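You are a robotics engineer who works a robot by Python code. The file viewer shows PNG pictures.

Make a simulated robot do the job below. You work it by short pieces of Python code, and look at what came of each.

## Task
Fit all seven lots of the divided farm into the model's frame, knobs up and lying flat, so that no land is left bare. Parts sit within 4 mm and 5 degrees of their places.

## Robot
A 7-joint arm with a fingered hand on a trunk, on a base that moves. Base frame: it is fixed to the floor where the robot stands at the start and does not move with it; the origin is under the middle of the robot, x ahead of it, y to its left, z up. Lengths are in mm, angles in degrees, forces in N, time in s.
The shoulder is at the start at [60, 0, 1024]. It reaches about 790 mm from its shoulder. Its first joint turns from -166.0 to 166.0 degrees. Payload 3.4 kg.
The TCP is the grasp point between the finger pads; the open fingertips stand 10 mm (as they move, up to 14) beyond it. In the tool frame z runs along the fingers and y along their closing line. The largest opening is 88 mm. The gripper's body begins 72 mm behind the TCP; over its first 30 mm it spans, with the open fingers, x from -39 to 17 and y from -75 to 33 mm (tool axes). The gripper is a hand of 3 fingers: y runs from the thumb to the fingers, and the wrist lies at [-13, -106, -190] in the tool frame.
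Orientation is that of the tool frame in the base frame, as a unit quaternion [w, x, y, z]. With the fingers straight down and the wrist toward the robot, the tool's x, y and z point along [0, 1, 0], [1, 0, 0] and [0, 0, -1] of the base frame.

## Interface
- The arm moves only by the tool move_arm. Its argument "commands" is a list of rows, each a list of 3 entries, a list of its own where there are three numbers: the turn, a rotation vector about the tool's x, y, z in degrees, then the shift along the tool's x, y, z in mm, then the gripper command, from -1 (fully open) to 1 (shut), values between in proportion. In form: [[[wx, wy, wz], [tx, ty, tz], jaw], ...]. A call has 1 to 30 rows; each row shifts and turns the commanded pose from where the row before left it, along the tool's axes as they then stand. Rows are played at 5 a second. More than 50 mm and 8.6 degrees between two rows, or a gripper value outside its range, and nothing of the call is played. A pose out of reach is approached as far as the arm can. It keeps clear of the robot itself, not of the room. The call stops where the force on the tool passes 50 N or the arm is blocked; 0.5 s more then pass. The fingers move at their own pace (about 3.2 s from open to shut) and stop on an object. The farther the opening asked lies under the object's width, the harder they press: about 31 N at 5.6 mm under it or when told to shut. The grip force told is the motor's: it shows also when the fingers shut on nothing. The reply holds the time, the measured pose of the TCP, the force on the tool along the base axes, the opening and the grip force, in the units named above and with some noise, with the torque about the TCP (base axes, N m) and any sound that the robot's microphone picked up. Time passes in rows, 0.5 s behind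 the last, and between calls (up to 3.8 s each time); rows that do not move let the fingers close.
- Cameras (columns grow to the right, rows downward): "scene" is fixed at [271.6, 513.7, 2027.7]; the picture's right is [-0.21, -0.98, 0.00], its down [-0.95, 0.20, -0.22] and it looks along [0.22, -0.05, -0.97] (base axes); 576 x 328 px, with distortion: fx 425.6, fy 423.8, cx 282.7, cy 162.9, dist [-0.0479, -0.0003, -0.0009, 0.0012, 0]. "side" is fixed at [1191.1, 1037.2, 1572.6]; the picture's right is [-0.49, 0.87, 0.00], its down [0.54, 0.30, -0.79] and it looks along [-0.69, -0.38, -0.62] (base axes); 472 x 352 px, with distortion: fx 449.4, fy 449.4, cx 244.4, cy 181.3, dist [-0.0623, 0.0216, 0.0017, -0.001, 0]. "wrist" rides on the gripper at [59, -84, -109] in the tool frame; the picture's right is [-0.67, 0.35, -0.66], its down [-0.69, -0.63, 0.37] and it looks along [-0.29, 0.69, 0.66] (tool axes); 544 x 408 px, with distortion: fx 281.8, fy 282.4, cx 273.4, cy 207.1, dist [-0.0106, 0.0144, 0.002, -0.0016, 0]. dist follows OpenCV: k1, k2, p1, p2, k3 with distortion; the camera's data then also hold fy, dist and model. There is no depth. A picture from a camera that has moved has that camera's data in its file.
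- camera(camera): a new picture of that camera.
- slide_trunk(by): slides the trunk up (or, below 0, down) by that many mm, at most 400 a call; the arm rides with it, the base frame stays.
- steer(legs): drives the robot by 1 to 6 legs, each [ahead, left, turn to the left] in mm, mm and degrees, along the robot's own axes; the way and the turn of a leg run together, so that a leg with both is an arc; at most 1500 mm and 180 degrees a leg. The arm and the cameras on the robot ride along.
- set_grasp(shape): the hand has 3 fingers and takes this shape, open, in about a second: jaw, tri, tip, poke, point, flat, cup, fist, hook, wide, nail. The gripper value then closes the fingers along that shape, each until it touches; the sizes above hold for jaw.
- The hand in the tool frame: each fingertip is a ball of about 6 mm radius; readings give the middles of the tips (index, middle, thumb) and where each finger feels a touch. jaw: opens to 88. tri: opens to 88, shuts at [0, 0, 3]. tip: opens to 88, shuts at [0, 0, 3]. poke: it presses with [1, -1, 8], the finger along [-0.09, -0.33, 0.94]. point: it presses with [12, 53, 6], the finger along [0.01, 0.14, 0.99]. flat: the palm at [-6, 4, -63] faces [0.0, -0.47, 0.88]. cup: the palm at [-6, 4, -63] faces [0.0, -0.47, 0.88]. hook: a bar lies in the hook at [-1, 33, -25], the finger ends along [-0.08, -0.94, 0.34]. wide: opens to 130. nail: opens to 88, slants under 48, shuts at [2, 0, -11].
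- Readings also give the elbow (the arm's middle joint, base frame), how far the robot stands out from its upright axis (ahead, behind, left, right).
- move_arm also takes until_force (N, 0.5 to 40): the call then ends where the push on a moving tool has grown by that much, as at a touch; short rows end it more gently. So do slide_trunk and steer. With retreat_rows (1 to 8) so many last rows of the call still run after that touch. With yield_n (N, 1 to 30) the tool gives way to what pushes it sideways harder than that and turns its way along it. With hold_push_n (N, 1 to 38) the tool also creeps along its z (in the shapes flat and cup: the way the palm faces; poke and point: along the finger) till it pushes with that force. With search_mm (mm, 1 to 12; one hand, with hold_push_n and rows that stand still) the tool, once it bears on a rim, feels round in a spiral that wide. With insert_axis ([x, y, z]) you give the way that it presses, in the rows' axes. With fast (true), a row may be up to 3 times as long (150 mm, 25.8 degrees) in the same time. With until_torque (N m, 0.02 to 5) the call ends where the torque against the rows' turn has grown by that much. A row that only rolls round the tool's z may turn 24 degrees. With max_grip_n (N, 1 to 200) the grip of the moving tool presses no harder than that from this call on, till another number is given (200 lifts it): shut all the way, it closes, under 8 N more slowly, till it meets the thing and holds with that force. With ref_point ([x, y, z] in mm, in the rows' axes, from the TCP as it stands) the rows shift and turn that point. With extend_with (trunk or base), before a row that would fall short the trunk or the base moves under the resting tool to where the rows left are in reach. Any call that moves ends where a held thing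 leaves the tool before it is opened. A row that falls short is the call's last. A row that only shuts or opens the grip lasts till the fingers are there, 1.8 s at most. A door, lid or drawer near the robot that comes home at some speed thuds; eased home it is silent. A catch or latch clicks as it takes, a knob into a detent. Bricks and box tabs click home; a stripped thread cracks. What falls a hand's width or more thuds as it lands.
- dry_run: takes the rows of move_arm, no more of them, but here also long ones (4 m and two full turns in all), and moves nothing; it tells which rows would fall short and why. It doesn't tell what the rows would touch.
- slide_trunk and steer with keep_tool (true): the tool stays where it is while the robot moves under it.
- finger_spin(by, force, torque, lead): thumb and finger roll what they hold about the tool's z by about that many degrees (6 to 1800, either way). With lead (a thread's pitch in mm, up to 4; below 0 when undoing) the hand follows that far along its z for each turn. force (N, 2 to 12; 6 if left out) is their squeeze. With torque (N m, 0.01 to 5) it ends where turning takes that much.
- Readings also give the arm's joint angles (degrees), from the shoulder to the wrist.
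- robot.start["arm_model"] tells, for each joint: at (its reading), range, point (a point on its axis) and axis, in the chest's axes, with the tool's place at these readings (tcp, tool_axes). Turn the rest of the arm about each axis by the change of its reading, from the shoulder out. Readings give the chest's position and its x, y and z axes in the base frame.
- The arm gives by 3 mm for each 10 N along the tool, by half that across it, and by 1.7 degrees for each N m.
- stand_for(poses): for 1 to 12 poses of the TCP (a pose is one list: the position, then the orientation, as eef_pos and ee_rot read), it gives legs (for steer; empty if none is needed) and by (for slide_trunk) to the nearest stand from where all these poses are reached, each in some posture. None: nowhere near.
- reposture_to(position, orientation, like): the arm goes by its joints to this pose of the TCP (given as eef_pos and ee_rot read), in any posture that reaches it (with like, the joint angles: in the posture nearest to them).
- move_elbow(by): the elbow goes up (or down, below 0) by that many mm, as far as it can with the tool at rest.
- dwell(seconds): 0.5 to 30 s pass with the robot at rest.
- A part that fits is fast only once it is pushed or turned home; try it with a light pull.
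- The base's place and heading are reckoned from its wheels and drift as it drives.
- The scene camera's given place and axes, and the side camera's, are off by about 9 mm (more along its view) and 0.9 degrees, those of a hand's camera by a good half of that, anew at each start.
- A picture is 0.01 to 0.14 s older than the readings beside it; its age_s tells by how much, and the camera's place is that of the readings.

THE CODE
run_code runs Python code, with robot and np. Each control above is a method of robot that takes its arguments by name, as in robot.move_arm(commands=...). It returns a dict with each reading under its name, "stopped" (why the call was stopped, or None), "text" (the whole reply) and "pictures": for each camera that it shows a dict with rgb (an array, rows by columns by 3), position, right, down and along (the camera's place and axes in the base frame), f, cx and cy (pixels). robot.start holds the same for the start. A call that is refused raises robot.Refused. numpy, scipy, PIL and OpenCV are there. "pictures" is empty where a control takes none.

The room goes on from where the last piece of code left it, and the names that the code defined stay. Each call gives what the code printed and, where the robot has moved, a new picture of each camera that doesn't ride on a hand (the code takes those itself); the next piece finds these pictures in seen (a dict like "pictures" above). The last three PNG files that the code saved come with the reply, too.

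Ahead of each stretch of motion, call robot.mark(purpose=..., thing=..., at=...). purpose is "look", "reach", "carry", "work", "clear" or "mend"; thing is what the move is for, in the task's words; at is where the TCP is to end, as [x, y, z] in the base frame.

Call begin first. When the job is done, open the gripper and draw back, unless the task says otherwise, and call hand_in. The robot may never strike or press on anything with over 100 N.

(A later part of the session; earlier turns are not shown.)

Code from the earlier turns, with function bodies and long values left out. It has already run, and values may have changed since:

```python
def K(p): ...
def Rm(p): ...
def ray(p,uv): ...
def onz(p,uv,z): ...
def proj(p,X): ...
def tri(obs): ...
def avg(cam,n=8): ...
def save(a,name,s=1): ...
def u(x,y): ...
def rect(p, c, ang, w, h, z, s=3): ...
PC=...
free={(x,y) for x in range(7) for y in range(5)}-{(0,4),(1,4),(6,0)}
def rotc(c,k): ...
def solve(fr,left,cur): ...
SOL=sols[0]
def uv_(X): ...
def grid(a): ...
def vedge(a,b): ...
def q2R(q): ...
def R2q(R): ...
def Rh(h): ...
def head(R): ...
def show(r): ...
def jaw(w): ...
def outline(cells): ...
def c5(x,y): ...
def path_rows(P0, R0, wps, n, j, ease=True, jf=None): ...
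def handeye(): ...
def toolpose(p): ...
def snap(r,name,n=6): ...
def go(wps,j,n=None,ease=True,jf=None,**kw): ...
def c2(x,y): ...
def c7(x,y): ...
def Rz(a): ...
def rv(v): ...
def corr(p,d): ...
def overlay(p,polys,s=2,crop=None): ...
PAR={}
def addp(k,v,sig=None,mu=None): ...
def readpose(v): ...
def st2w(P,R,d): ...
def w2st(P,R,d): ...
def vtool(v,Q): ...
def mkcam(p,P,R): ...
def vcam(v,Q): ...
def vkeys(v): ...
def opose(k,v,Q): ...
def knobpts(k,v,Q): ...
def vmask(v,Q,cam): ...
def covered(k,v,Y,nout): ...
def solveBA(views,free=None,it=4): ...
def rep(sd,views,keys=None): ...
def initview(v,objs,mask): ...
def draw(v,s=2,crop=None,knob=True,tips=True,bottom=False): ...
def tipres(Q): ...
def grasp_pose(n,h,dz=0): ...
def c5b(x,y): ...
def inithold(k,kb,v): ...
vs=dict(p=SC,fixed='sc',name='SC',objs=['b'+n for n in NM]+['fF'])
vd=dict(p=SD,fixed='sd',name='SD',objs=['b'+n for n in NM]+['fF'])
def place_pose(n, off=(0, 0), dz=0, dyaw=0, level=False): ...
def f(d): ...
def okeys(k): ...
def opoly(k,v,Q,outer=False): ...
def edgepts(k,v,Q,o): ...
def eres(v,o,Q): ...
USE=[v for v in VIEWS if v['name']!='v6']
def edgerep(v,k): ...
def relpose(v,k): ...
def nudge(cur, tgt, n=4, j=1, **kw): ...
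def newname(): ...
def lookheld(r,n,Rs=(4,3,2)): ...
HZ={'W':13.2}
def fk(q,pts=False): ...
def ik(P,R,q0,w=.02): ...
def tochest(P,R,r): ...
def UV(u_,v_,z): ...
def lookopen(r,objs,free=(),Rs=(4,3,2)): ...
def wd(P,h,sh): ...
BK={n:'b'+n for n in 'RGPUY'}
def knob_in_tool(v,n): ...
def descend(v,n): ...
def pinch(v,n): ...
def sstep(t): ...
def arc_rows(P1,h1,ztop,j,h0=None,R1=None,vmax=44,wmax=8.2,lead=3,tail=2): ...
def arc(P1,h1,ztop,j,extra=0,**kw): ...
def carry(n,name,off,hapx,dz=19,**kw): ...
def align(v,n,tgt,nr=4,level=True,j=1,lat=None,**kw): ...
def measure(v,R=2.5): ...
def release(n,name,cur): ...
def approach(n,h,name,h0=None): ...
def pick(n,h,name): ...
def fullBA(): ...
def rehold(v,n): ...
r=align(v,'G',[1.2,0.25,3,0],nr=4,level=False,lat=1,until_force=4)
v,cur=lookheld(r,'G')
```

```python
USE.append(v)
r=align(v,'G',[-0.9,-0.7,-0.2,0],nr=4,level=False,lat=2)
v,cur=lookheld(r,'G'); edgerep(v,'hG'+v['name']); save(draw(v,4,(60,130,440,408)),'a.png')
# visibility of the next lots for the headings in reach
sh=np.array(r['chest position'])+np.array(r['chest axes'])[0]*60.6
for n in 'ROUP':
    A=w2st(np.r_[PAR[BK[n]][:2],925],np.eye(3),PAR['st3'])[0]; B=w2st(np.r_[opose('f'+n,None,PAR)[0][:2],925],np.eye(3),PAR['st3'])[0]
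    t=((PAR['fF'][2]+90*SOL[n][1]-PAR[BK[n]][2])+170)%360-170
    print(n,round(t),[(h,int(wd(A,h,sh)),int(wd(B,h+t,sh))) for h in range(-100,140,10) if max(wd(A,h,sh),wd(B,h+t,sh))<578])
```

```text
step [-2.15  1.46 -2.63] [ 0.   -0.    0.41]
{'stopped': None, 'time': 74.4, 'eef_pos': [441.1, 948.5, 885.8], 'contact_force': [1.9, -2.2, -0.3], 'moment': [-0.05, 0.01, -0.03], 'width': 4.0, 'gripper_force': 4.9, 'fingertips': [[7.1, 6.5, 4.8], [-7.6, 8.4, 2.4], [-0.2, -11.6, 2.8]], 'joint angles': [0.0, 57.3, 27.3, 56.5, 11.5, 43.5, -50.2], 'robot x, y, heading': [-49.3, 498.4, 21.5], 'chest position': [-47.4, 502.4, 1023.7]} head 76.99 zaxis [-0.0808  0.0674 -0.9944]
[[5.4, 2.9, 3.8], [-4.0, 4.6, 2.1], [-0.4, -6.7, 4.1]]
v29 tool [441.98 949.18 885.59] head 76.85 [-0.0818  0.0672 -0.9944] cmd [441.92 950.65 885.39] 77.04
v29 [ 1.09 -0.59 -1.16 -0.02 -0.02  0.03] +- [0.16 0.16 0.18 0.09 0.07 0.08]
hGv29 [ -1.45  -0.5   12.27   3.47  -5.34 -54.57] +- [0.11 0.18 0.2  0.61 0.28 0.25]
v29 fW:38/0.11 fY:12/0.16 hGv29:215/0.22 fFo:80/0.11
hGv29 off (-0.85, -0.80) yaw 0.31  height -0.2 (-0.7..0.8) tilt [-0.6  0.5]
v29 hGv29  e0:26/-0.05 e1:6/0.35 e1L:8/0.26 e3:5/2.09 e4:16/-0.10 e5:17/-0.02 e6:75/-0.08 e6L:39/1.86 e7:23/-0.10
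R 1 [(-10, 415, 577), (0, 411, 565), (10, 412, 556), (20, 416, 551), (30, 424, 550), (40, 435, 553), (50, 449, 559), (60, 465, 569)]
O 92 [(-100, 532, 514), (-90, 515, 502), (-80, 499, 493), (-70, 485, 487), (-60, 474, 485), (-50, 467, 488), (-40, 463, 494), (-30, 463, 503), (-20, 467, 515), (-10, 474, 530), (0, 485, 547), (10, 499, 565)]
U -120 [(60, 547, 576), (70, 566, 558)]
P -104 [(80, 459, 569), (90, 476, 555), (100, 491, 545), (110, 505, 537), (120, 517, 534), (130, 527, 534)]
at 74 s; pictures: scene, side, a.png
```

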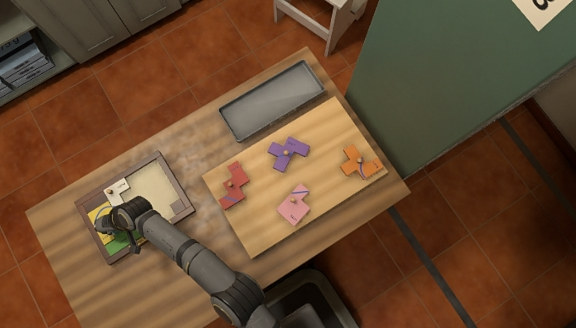

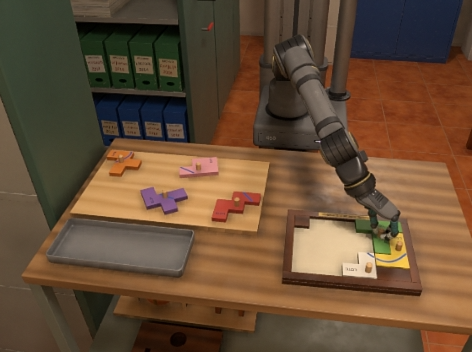

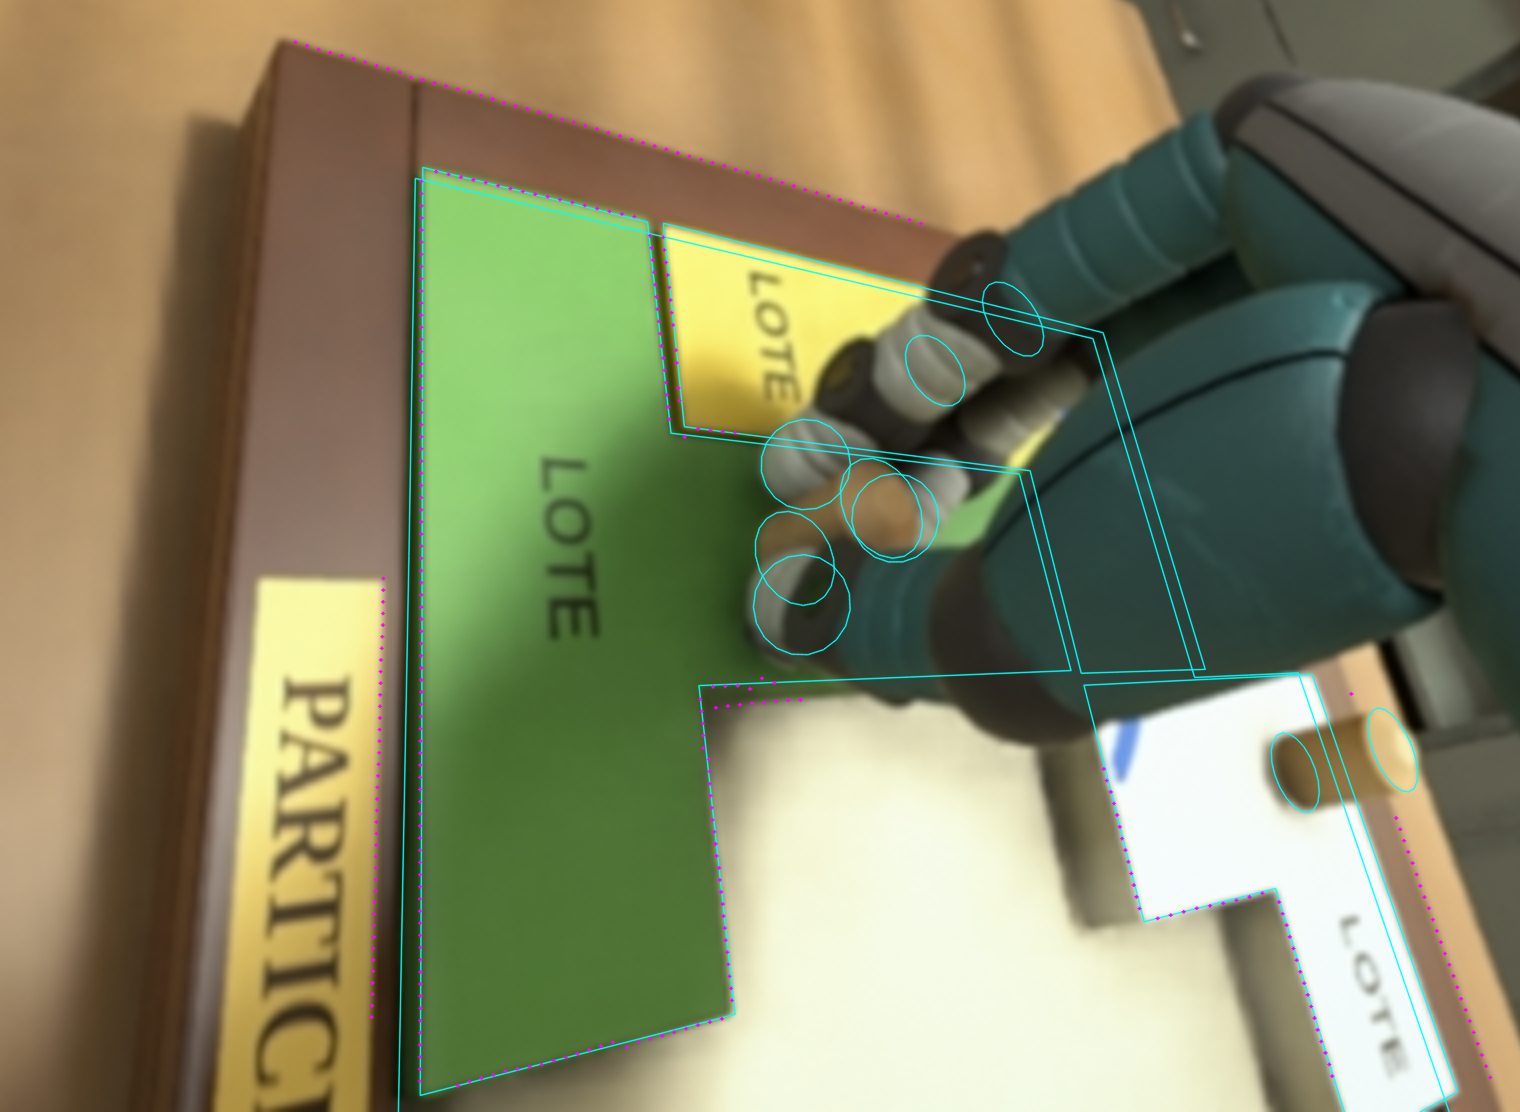

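```python
USE.append(v)
v=release('G','green lot',cur); save(draw(v,3),'a.png'); fullBA()
KOFF=np.array([0.5,0,0])
r,v=pick('R',21,'red lot')
```

```text
{'stopped': None, 'time': 76.2, 'eef_pos': [440.6, 948.4, 886.0], 'contact_force': [-0.5, -1.0, 1.5], 'moment': [-0.05, 0.04, -0.01], 'width': 34.0, 'gripper_force': 0.0, 'fingertips': [[6.9, 20.6, 5.1], [-8.2, 20.7, 3.1], [0.0, -27.3, 2.3]], 'joint angles': [0.0, 57.3, 27.3, 56.5, 11.5, 43.6, -50.2], 'robot x, y, heading': [-49.3, 498.4, 21.5], 'chest position': [-47.7, 502.4, 1023.8]} head 76.99 zaxis [-0.0808  0.0674 -0.9944]
v30 tool [441.54 949.05 885.82] head 76.88 [-0.0824  0.0668 -0.9944] cmd [441.92 950.65 885.39] 77.04
fG [-0.41 -0.33 -0.24] +- [0.28 0.38 0.41]
v30 [ 0.83 -0.59 -1.17 -0.03 -0.02  0.05] +- [0.33 0.22 0.22 0.1  0.07 0.09]
v30 fW:34/0.09 fG:43/0.38 fFo:78/0.13
he [ 1.17  0.59  1.94 -0.01  0.14  0.57] +- [0.2  0.19 0.19 0.05 0.04 0.05]
gap [0.52] +- [0.02]
zb [874.83] +- [0.3]
st3 [-1.92  2.31  0.46 -0.04 -0.02  0.04] +- [0.6  0.48 0.35 0.04 0.05 0.07]
fF [498.04 899.95 -67.68] +- [0.82 0.57 0.12]
zf [869.78] +- [0.43]
zp [873.02] +- [0.46]
fgap [0.52] +- [0.16]
fW [ 0.23  0.25 -0.13] +- [0.25 0.27 0.14]
fY [-0.7   0.51 -0.28] +- [0.31 0.32 0.31]
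fG [-0.52 -0.16 -0.25] +- [0.35 0.42 0.42]
v29 fW:38/0.11 fY:12/0.15 hGv29:215/0.22 fFo:80/0.08
v30 fW:34/0.09 fG:43/0.39 fFo:78/0.11
12 rows
{'stopped': None, 'time': 79.2, 'eef_pos': [507.6, 618.8, 912.7], 'contact_force': [0.2, 0.8, -0.5], 'moment': [0.0, -0.03, 0.02], 'width': 29.8, 'gripper_force': 0.0, 'fingertips': [[6.9, 20.6, 5.1], [-8.2, 20.7, 3.1], [0.5, -21.4, 3.1]], 'joint angles': [22.3, 23.2, 8.8, 101.5, 16.2, 20.4, -28.5], 'robot x, y, heading': [-49.3, 498.4, 21.5], 'chest position': [-47.9, 500.3, 1023.7]} head 21.19 zaxis [-0.0011 -0.0017 -1.    ]
None
v31 tool [507.97 621.17 912.4 ] head 21.16 [ 0.0008 -0.0018 -1.    ] cmd [507.63 622.74 913.3 ] 21.00
bR [505.05 625.66 -68.83] +- [0.36 0.35 0.13]
v31 [0.37 1.28 0.01 0.11 0.05 0.05] +- [0.39 0.4  0.24 0.08 0.09 0.09]
v31 bR:139/0.15 bU:40/0.12
step [ 2.88  0.22 25.41]
{'stopped': None, 'time': 80.6, 'eef_pos': [508.3, 622.1, 888.1], 'contact_force': [-0.6, 0.3, 0.4], 'moment': [0.01, -0.03, 0.0], 'width': 29.8, 'gripper_force': 0.1, 'fingertips': [[6.9, 20.6, 5.1], [-8.2, 20.7, 3.1], [0.5, -21.4, 3.1]], 'joint angles': [22.9, 25.9, 10.0, 102.9, 16.8, 16.3, -29.8], 'robot x, y, heading': [-49.3, 498.4, 21.5], 'chest position': [-47.9, 500.3, 1023.7]} head 21.19 zaxis [ 0.  0. -1.]
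v32 tool [507.11 622.93 888.36] head 21.20 [-0.0003 -0.0007 -1.    ] cmd [506.8  625.51 887.9 ] 21.00
bR [505.7  625.36 -68.88] +- [0.4  0.42 0.14]
v32 [-0.42  0.71 -0.5   0.09  0.03  0.  ] +- [0.43 0.44 0.21 0.08 0.09 0.09]
v32 bR:126/0.15 bU:38/0.08
knob in tool [ 0.29 -0.21 13.3 ]
{'stopped': None, 'time': 82.1, 'eef_pos': [506.9, 621.7, 887.3], 'contact_force': [-0.5, 0.3, 0.2], 'moment': [0.0, 0.0, -0.01], 'width': 3.8, 'gripper_force': 3.8, 'fingertips': [[8.4, 7.4, 4.2], [-7.8, 8.1, 3.7], [-0.2, -11.1, 2.2]], 'joint angles': [23.0, 25.9, 10.1, 103.0, 16.9, 16.3, -29.9], 'robot x, y, heading': [-49.3, 498.4, 21.5], 'chest position': [-47.9, 500.3, 1023.7]} head 21.19 zaxis [ 0.  0. -1.]
[[5.3, 4.9, 3.5], [-4.8, 3.4, 2.7], [-0.1, -6.3, 3.4]]
v33 tool [506.47 621.16 888.18] head 21.21 [ 0.0001 -0.0008 -1.    ] cmd [506.8  625.51 887.9 ] 21.00
v33 [ 0.26  0.32 -0.17  0.03  0.02  0.05] +- [0.38 0.39 0.31 0.09 0.09 0.09]
hRv33 [  0.49   0.76  13.15   0.19  -0.17 180.24] +- [0.14 0.15 0.22 0.44 0.23 0.14]
v33 bU:39/0.07 hRv33:210/0.28
at 82 s; pictures: scene, side, a.png, b.png, c.png
```

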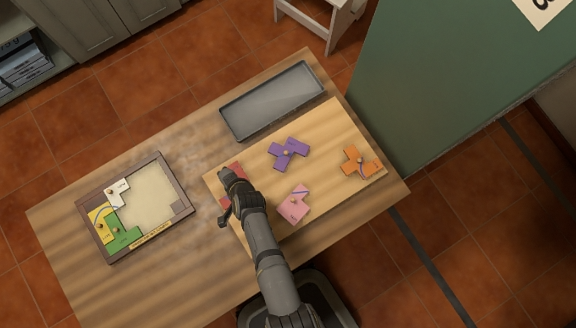

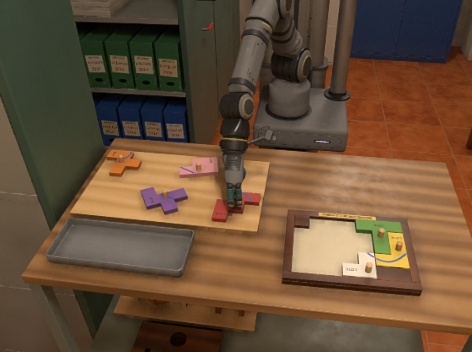

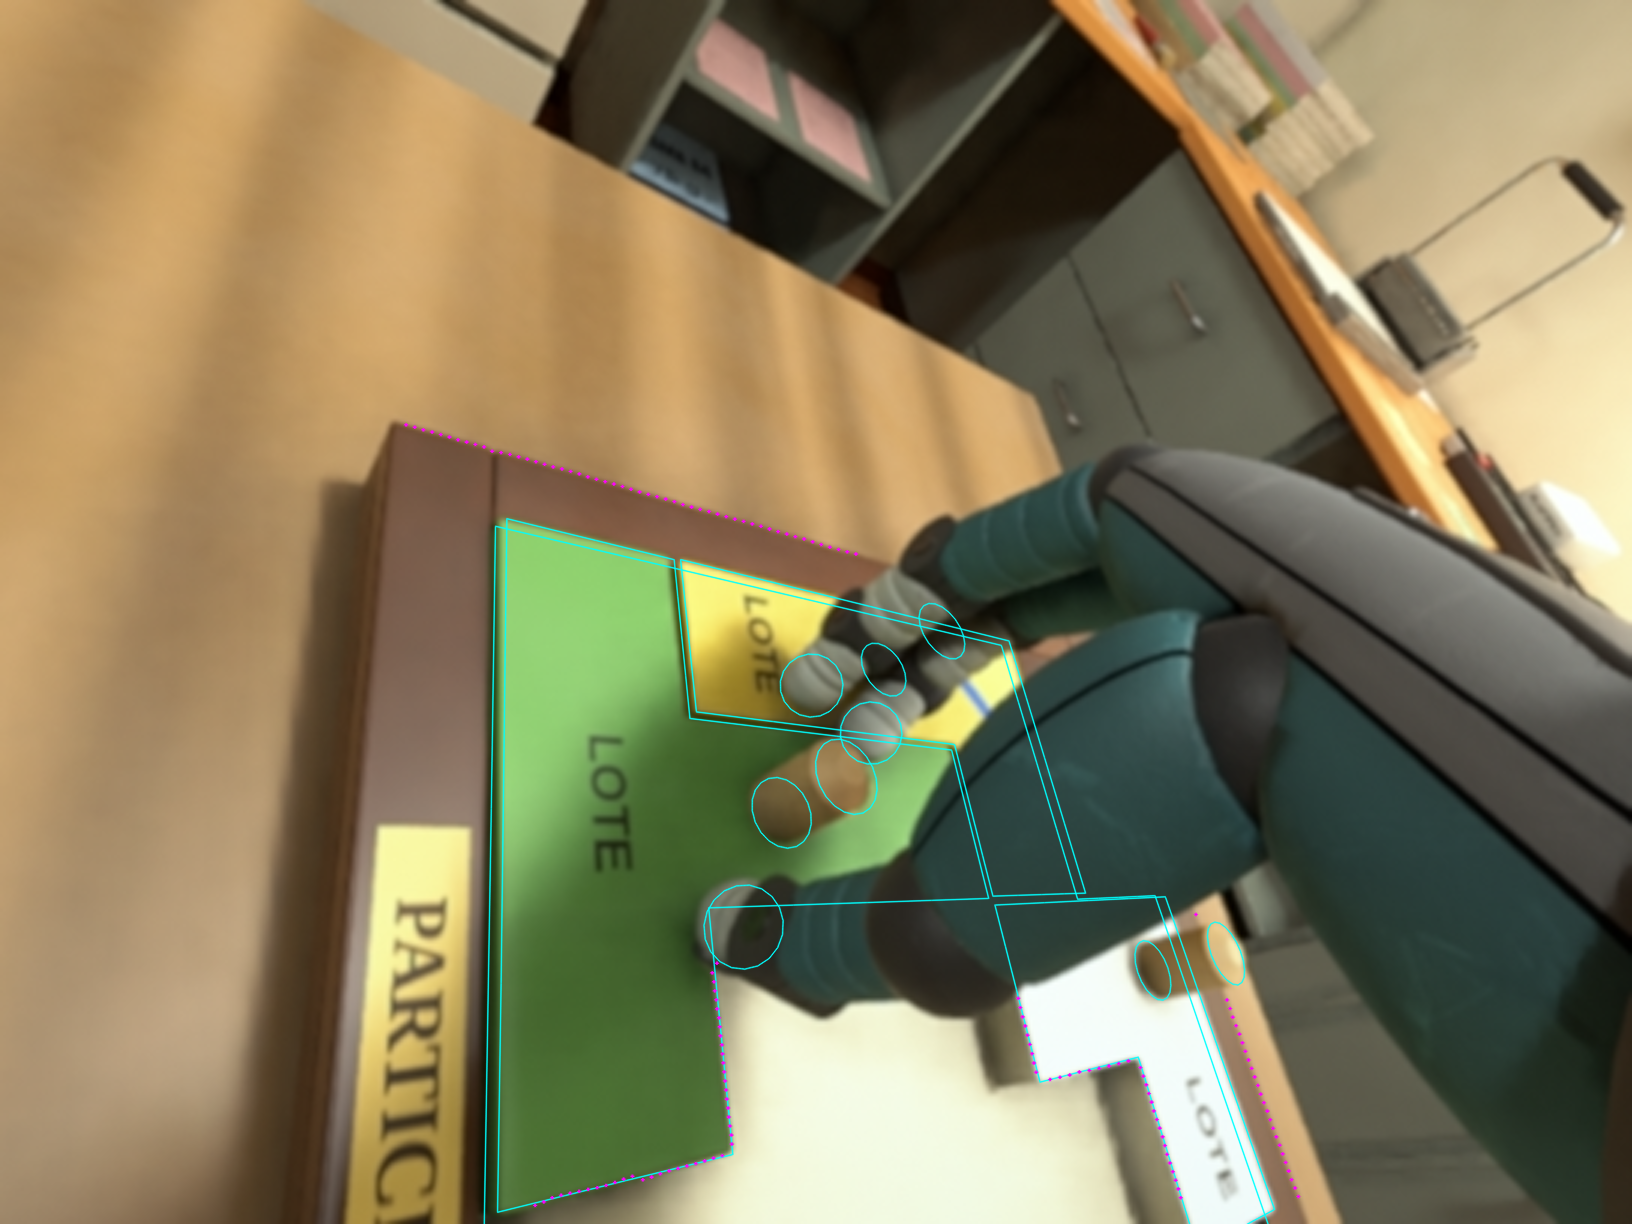

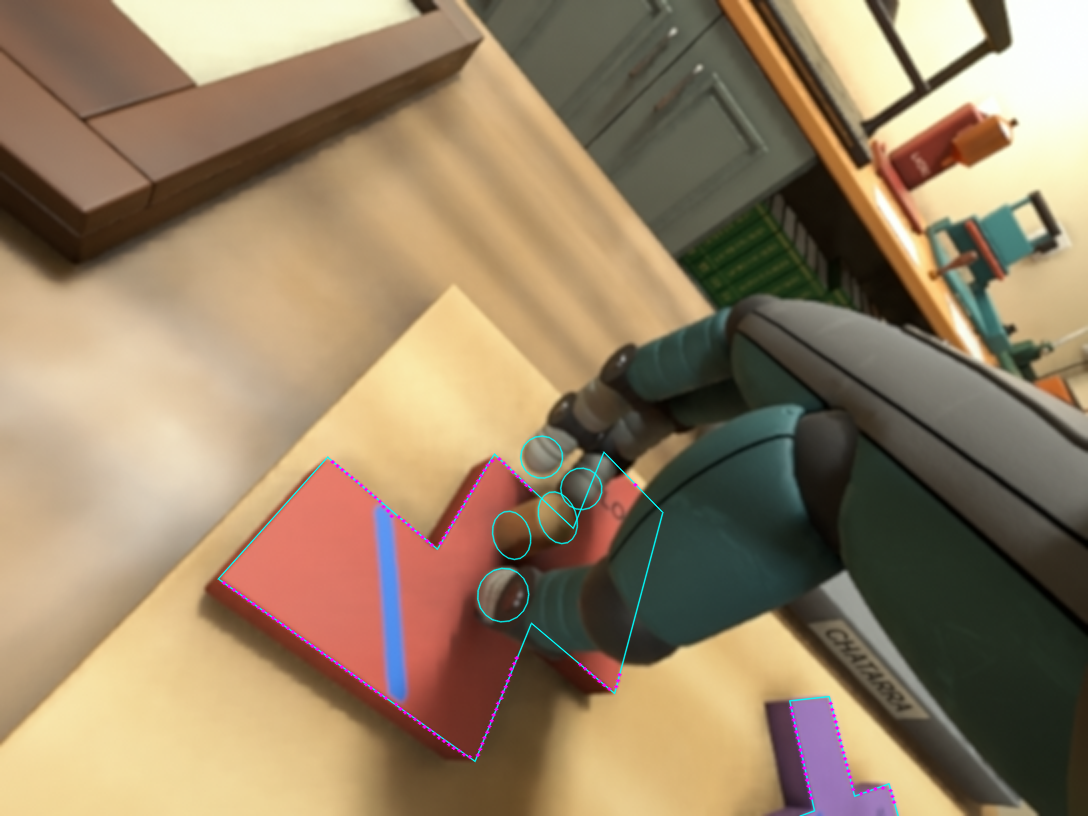

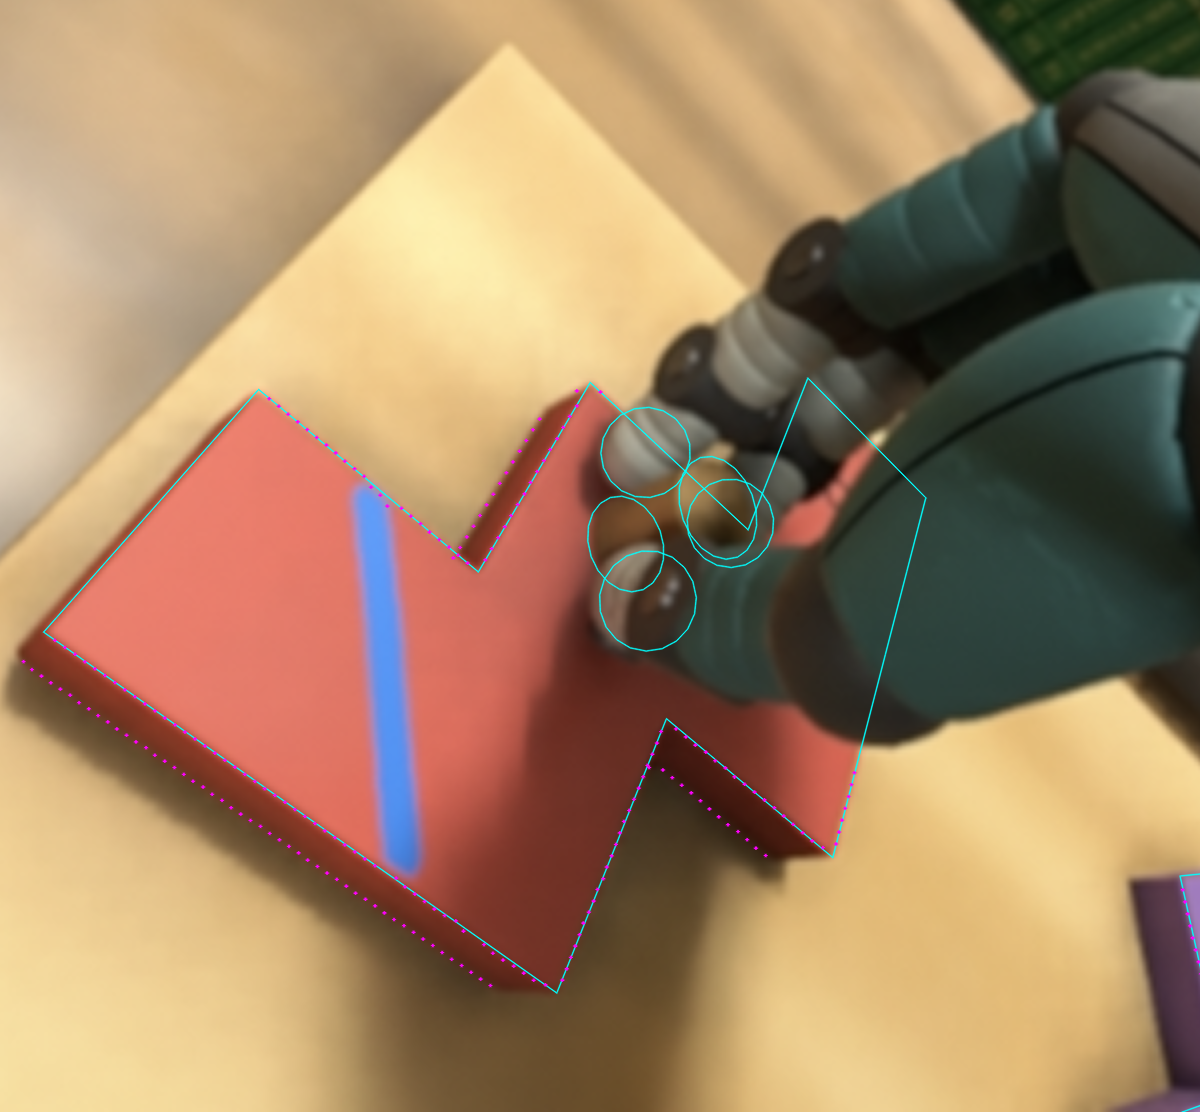

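```python
def covered(k,v,Y,nout):
    F=PAR['fF']; d=nout*(-1 if k=='fF' else 1); tg=np.cross(d,[0,0,1])
    occ=set()
    for kk in v['objs']:
        if kk[0]=='f' and kk!='fF' and kk!=k: (x,y),q=SOL[kk[1]]; occ|={(a+x,b+y) for a,b in rotc(PC[kk[1]],q)}
    for s_ in((-9,0,9) if k=='fF' else (0,)):
        c=Rz(-F[2])@(Y+d*10+tg*s_-[F[0],F[1],0])/PAR['cell'][0]; c=(int(round(c[0]))+3,int(round(c[1]))+2)
        if c in occ: return True
        if k!='fF' and c not in free and (v['p']['position']-Y)@nout>-5: return True
    return False
USE.append(v)
for x in USE[-3:]: x['objs']=['fF']+x['objs']
for R_ in(3,2):
    for x in USE[10:]: measure(x,R_)
    sd=solveBA(USE+[vs,vd],it=2)
fullBA(); PAR['hR']=PAR['hR'+v['name']].copy(); HZ['R']=PAR['hR'][2]
r=carry('R','red lot',(0,-1.5),22)
v,cur=lookheld(r,'R',(7,5,3,2)); edgerep(v,'hR'+v['name']); save(draw(v,3),'a.png')
```

```text
he [1.08 0.61 1.97 0.01 0.11 0.56] +- [0.18 0.17 0.17 0.04 0.04 0.04]
gap [0.54] +- [0.02]
zb [874.75] +- [0.3]
st3 [-1.92  2.58  0.52 -0.02  0.01  0.03] +- [0.57 0.45 0.33 0.03 0.04 0.06]
fF [498.2  900.15 -67.68] +- [0.77 0.52 0.1 ]
zf [869.81] +- [0.39]
zp [873.06] +- [0.4]
fgap [0.51] +- [0.13]
fW [ 0.21  0.27 -0.09] +- [0.2  0.21 0.13]
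fY [-0.62  0.5  -0.18] +- [0.2  0.29 0.22]
fG [-0.55 -0.22 -0.01] +- [0.28 0.39 0.37]
v32 fF:54/0.09 bR:126/0.17 bU:38/0.09 fFo:5/0.05
v33 fF:54/0.07 bU:39/0.07 hRv33:211/0.32 fFo:4/0.10
15 rows
{'stopped': None, 'time': 86.2, 'eef_pos': [528.6, 908.1, 904.5], 'contact_force': [0.2, 1.0, -0.1], 'moment': [-0.02, 0.02, 0.0], 'width': 2.6, 'gripper_force': 5.0, 'fingertips': [[8.3, 7.0, 4.0], [-8.6, 7.0, 2.9], [0.0, -9.9, 3.3]], 'joint angles': [-20.5, 55.5, -8.9, 50.3, -4.6, 38.9, 19.8], 'robot x, y, heading': [-49.3, 498.4, 21.5], 'chest position': [-47.1, 502.2, 1023.2]} head 22.18 zaxis [ 0.0017 -0.0011 -1.    ]
[[5.7, 4.7, 3.9], [-4.5, 4.0, 3.3], [0.9, -6.0, 3.0]]
v34 tool [529.3  909.28 904.77] head 22.17 [ 0.0024  0.0001 -1.    ] cmd [529.72 909.14 904.84] 22.02
v34 [ 0.99 -0.54  0.03  0.07 -0.01 -0.02] +- [0.07 0.08 0.09 0.05 0.08 0.05]
hRv34 [  0.72   0.85  13.38   0.26   0.58 179.74] +- [0.14 0.12 0.21 0.3  0.22 0.12]
v34 fF:59/0.14 fW:21/0.07 fY:72/0.04 fG:81/0.53 hRv34:199/0.32 fFo:137/0.20
hRv34 off (1.08, -2.18) yaw -0.41  height 18.5 (17.9..19.1) tilt [0.6 0.1]
v34 hRv34  e0:37/-0.10 e0L:50/0.55 e1:23/-0.12 e2:16/-0.21 e2L:13/0.24 e3:7/-0.03 e6:1/0.02 e7:16/-0.20 e7L:14/0.36 e8:22/-0.10
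at 86 s; pictures: scene, side, a.png
```

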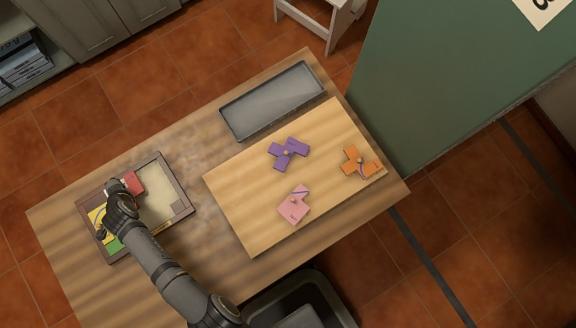

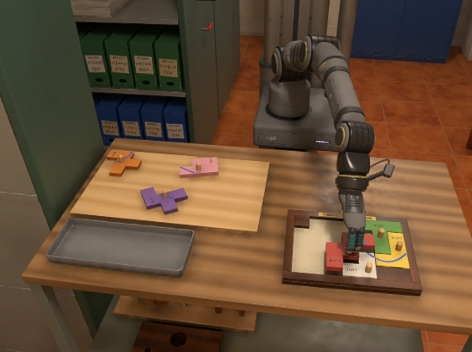

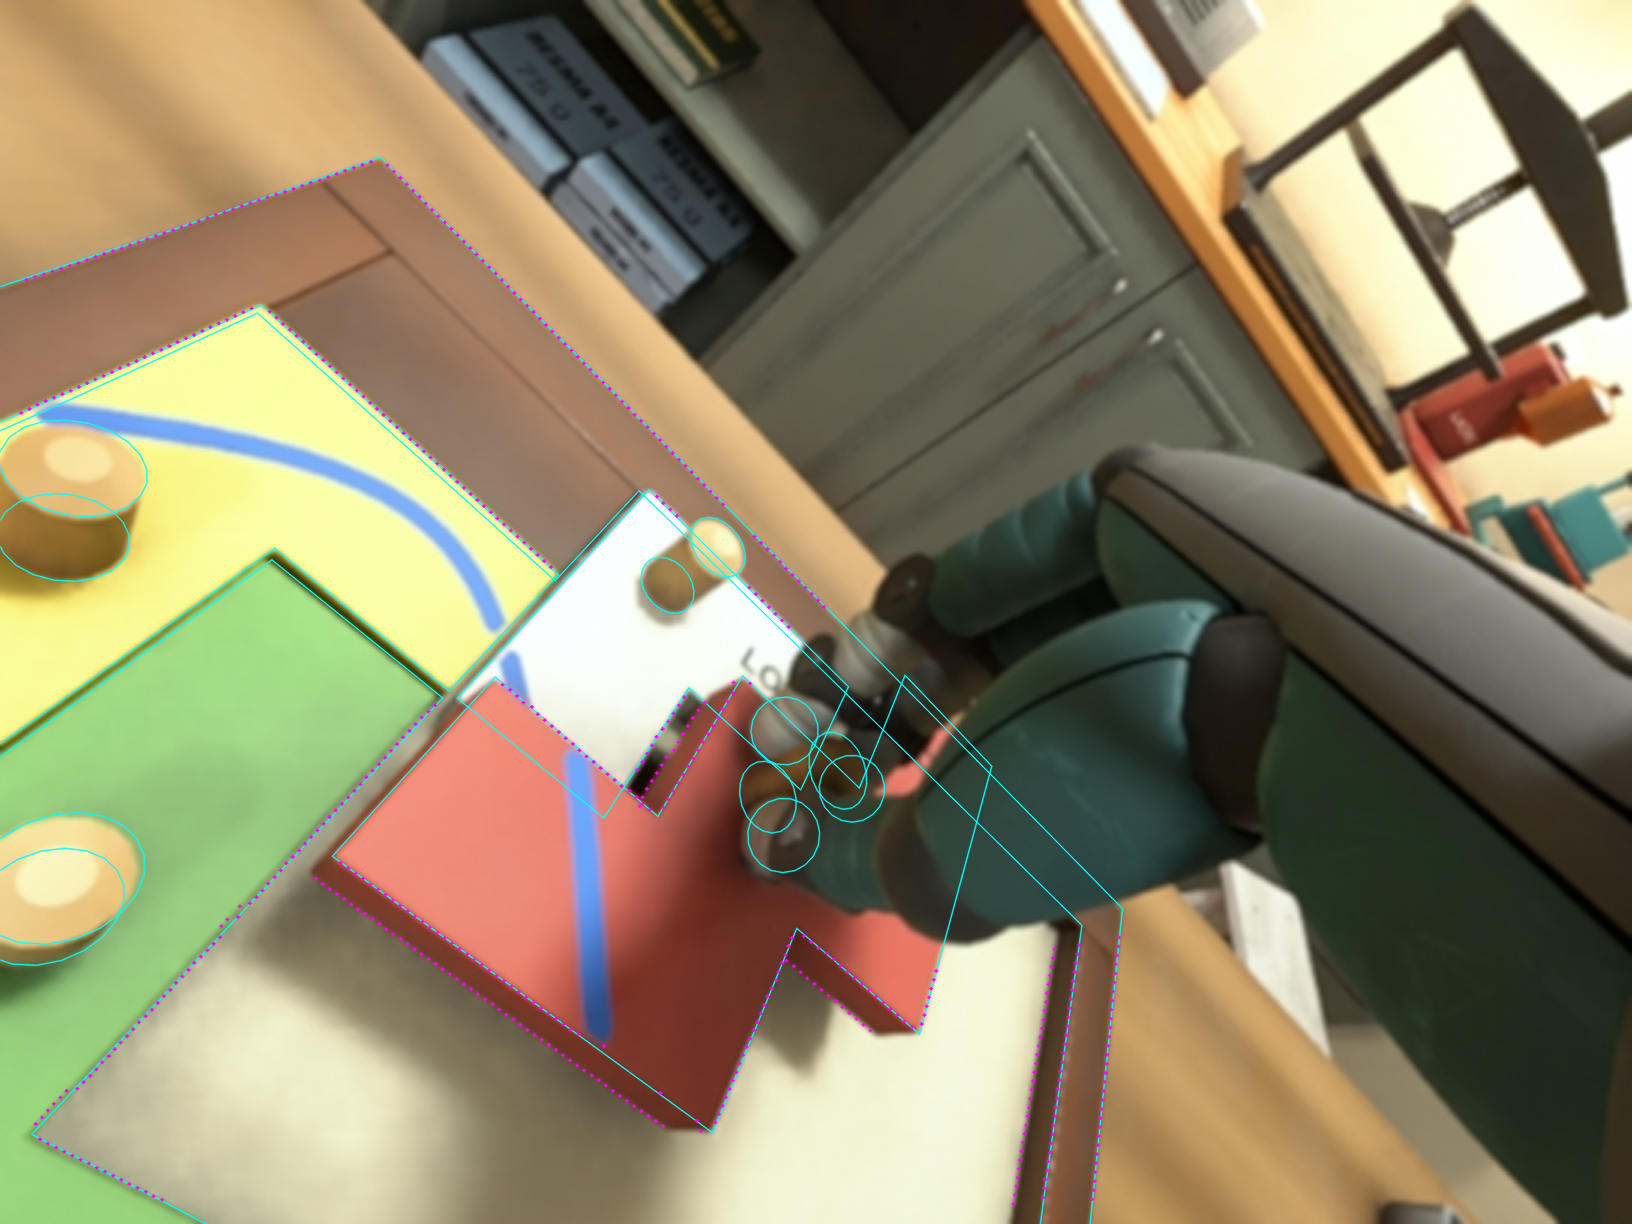

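```python
USE.append(v)
r=align(v,'R',[0.8,-1.0,3,0],nr=4,level=False,lat=2,until_force=4)
v,cur=lookheld(r,'R'); USE.append(v)
if not r['stopped'] and cur[2]<5 and np.abs(PAR['hR'][3:5]).max()<3:
    r=align(v,'R',[-1.0,0.8,-0.1,0],nr=3,level=False,lat=2)
    v,cur=lookheld(r,'R')
edgerep(v,'hR'+v['name']); save(draw(v,4,(0,40,440,408)),'a.png'); save(v['p']['rgb'],'b.png',3)
```

```text
step [  0.99   0.7  -15.5 ] [-0.   -0.    0.41]
{'stopped': None, 'time': 87.6, 'eef_pos': [530.5, 905.9, 890.0], 'contact_force': [0.3, 0.4, 0.0], 'moment': [-0.02, 0.02, 0.0], 'width': 2.6, 'gripper_force': 5.1, 'fingertips': [[8.3, 7.0, 4.0], [-8.6, 7.0, 2.9], [0.0, -9.9, 3.3]], 'joint angles': [-20.3, 56.6, -8.6, 51.1, -4.6, 36.8, 19.4], 'robot x, y, heading': [-49.3, 498.4, 21.5], 'chest position': [-47.1, 502.2, 1023.2]} head 22.68 zaxis [ 0.0017 -0.0011 -1.    ]
[[6.0, 5.7, 3.9], [-3.5, 4.1, 2.2], [1.2, -6.0, 2.4]]
v35 tool [530.89 908.22 888.71] head 22.68 [ 0.0032 -0.0006 -1.    ] cmd [530.72 909.84 889.33] 22.43
v35 [ 0.47  0.76 -0.73  0.11  0.1   0.15] +- [0.06 0.08 0.08 0.05 0.08 0.05]
hRv35 [  0.91   0.79  12.89   0.08   0.99 179.78] +- [0.16 0.14 0.28 0.33 0.26 0.13]
v35 fF:61/0.17 fW:13/0.32 fY:72/0.12 fG:88/0.86 hRv35:209/0.63 fFo:140/0.11
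hRv35 off (2.17, -1.31) yaw 0.31  height 3.7 (2.8..4.7) tilt [1. 0.]
step [ 0.75  3.73 -3.84] [ 0.    0.   -0.31]
{'stopped': None, 'time': 88.6, 'eef_pos': [531.8, 910.8, 884.6], 'contact_force': [1.7, 1.0, 1.5], 'moment': [0.02, -0.04, 0.0], 'width': 2.6, 'gripper_force': 5.2, 'fingertips': [[8.3, 7.0, 4.0], [-8.6, 7.0, 2.9], [0.0, -9.9, 3.3]], 'joint angles': [-20.7, 57.9, -9.1, 49.6, -4.8, 37.2, 20.5], 'robot x, y, heading': [-49.3, 498.4, 21.5], 'chest position': [-47.2, 502.2, 1023.3]} head 22.02 zaxis [ 0.0044 -0.0006 -1.    ]
[[5.3, 5.6, 3.4], [-4.2, 3.2, 2.2], [0.7, -5.9, 2.9]]
v36 tool [532.27 911.15 885.67] head 22.25 [ 0.0038 -0.0017 -1.    ] cmd [531.47 913.58 885.49] 22.12
v36 [-0.4  -0.23  0.7   0.04 -0.01  0.02] +- [0.17 0.15 0.1  0.06 0.08 0.06]
hRv36 [  1.28   0.62  12.47   1.     0.19 179.36] +- [0.15 0.14 0.23 0.34 0.23 0.13]
v36 fF:59/0.15 fW:11/0.28 fY:75/0.07 fG:43/0.37 hRv36:198/0.46 fFo:139/0.15
hRv36 off (-1.48, 0.34) yaw -0.79  height 0.2 (-0.5..0.9) tilt [0.1 0.8]
v36 hRv36  e0:48/0.14 e0L:51/0.51 e1:23/0.09 e2:16/-0.02 e2L:13/0.40 e3:7/0.05 e6:1/0.78 e7:16/0.15 e7L:1/0.32 e8:22/0.39
at 89 s; pictures: scene, side, a.png, b.png
```

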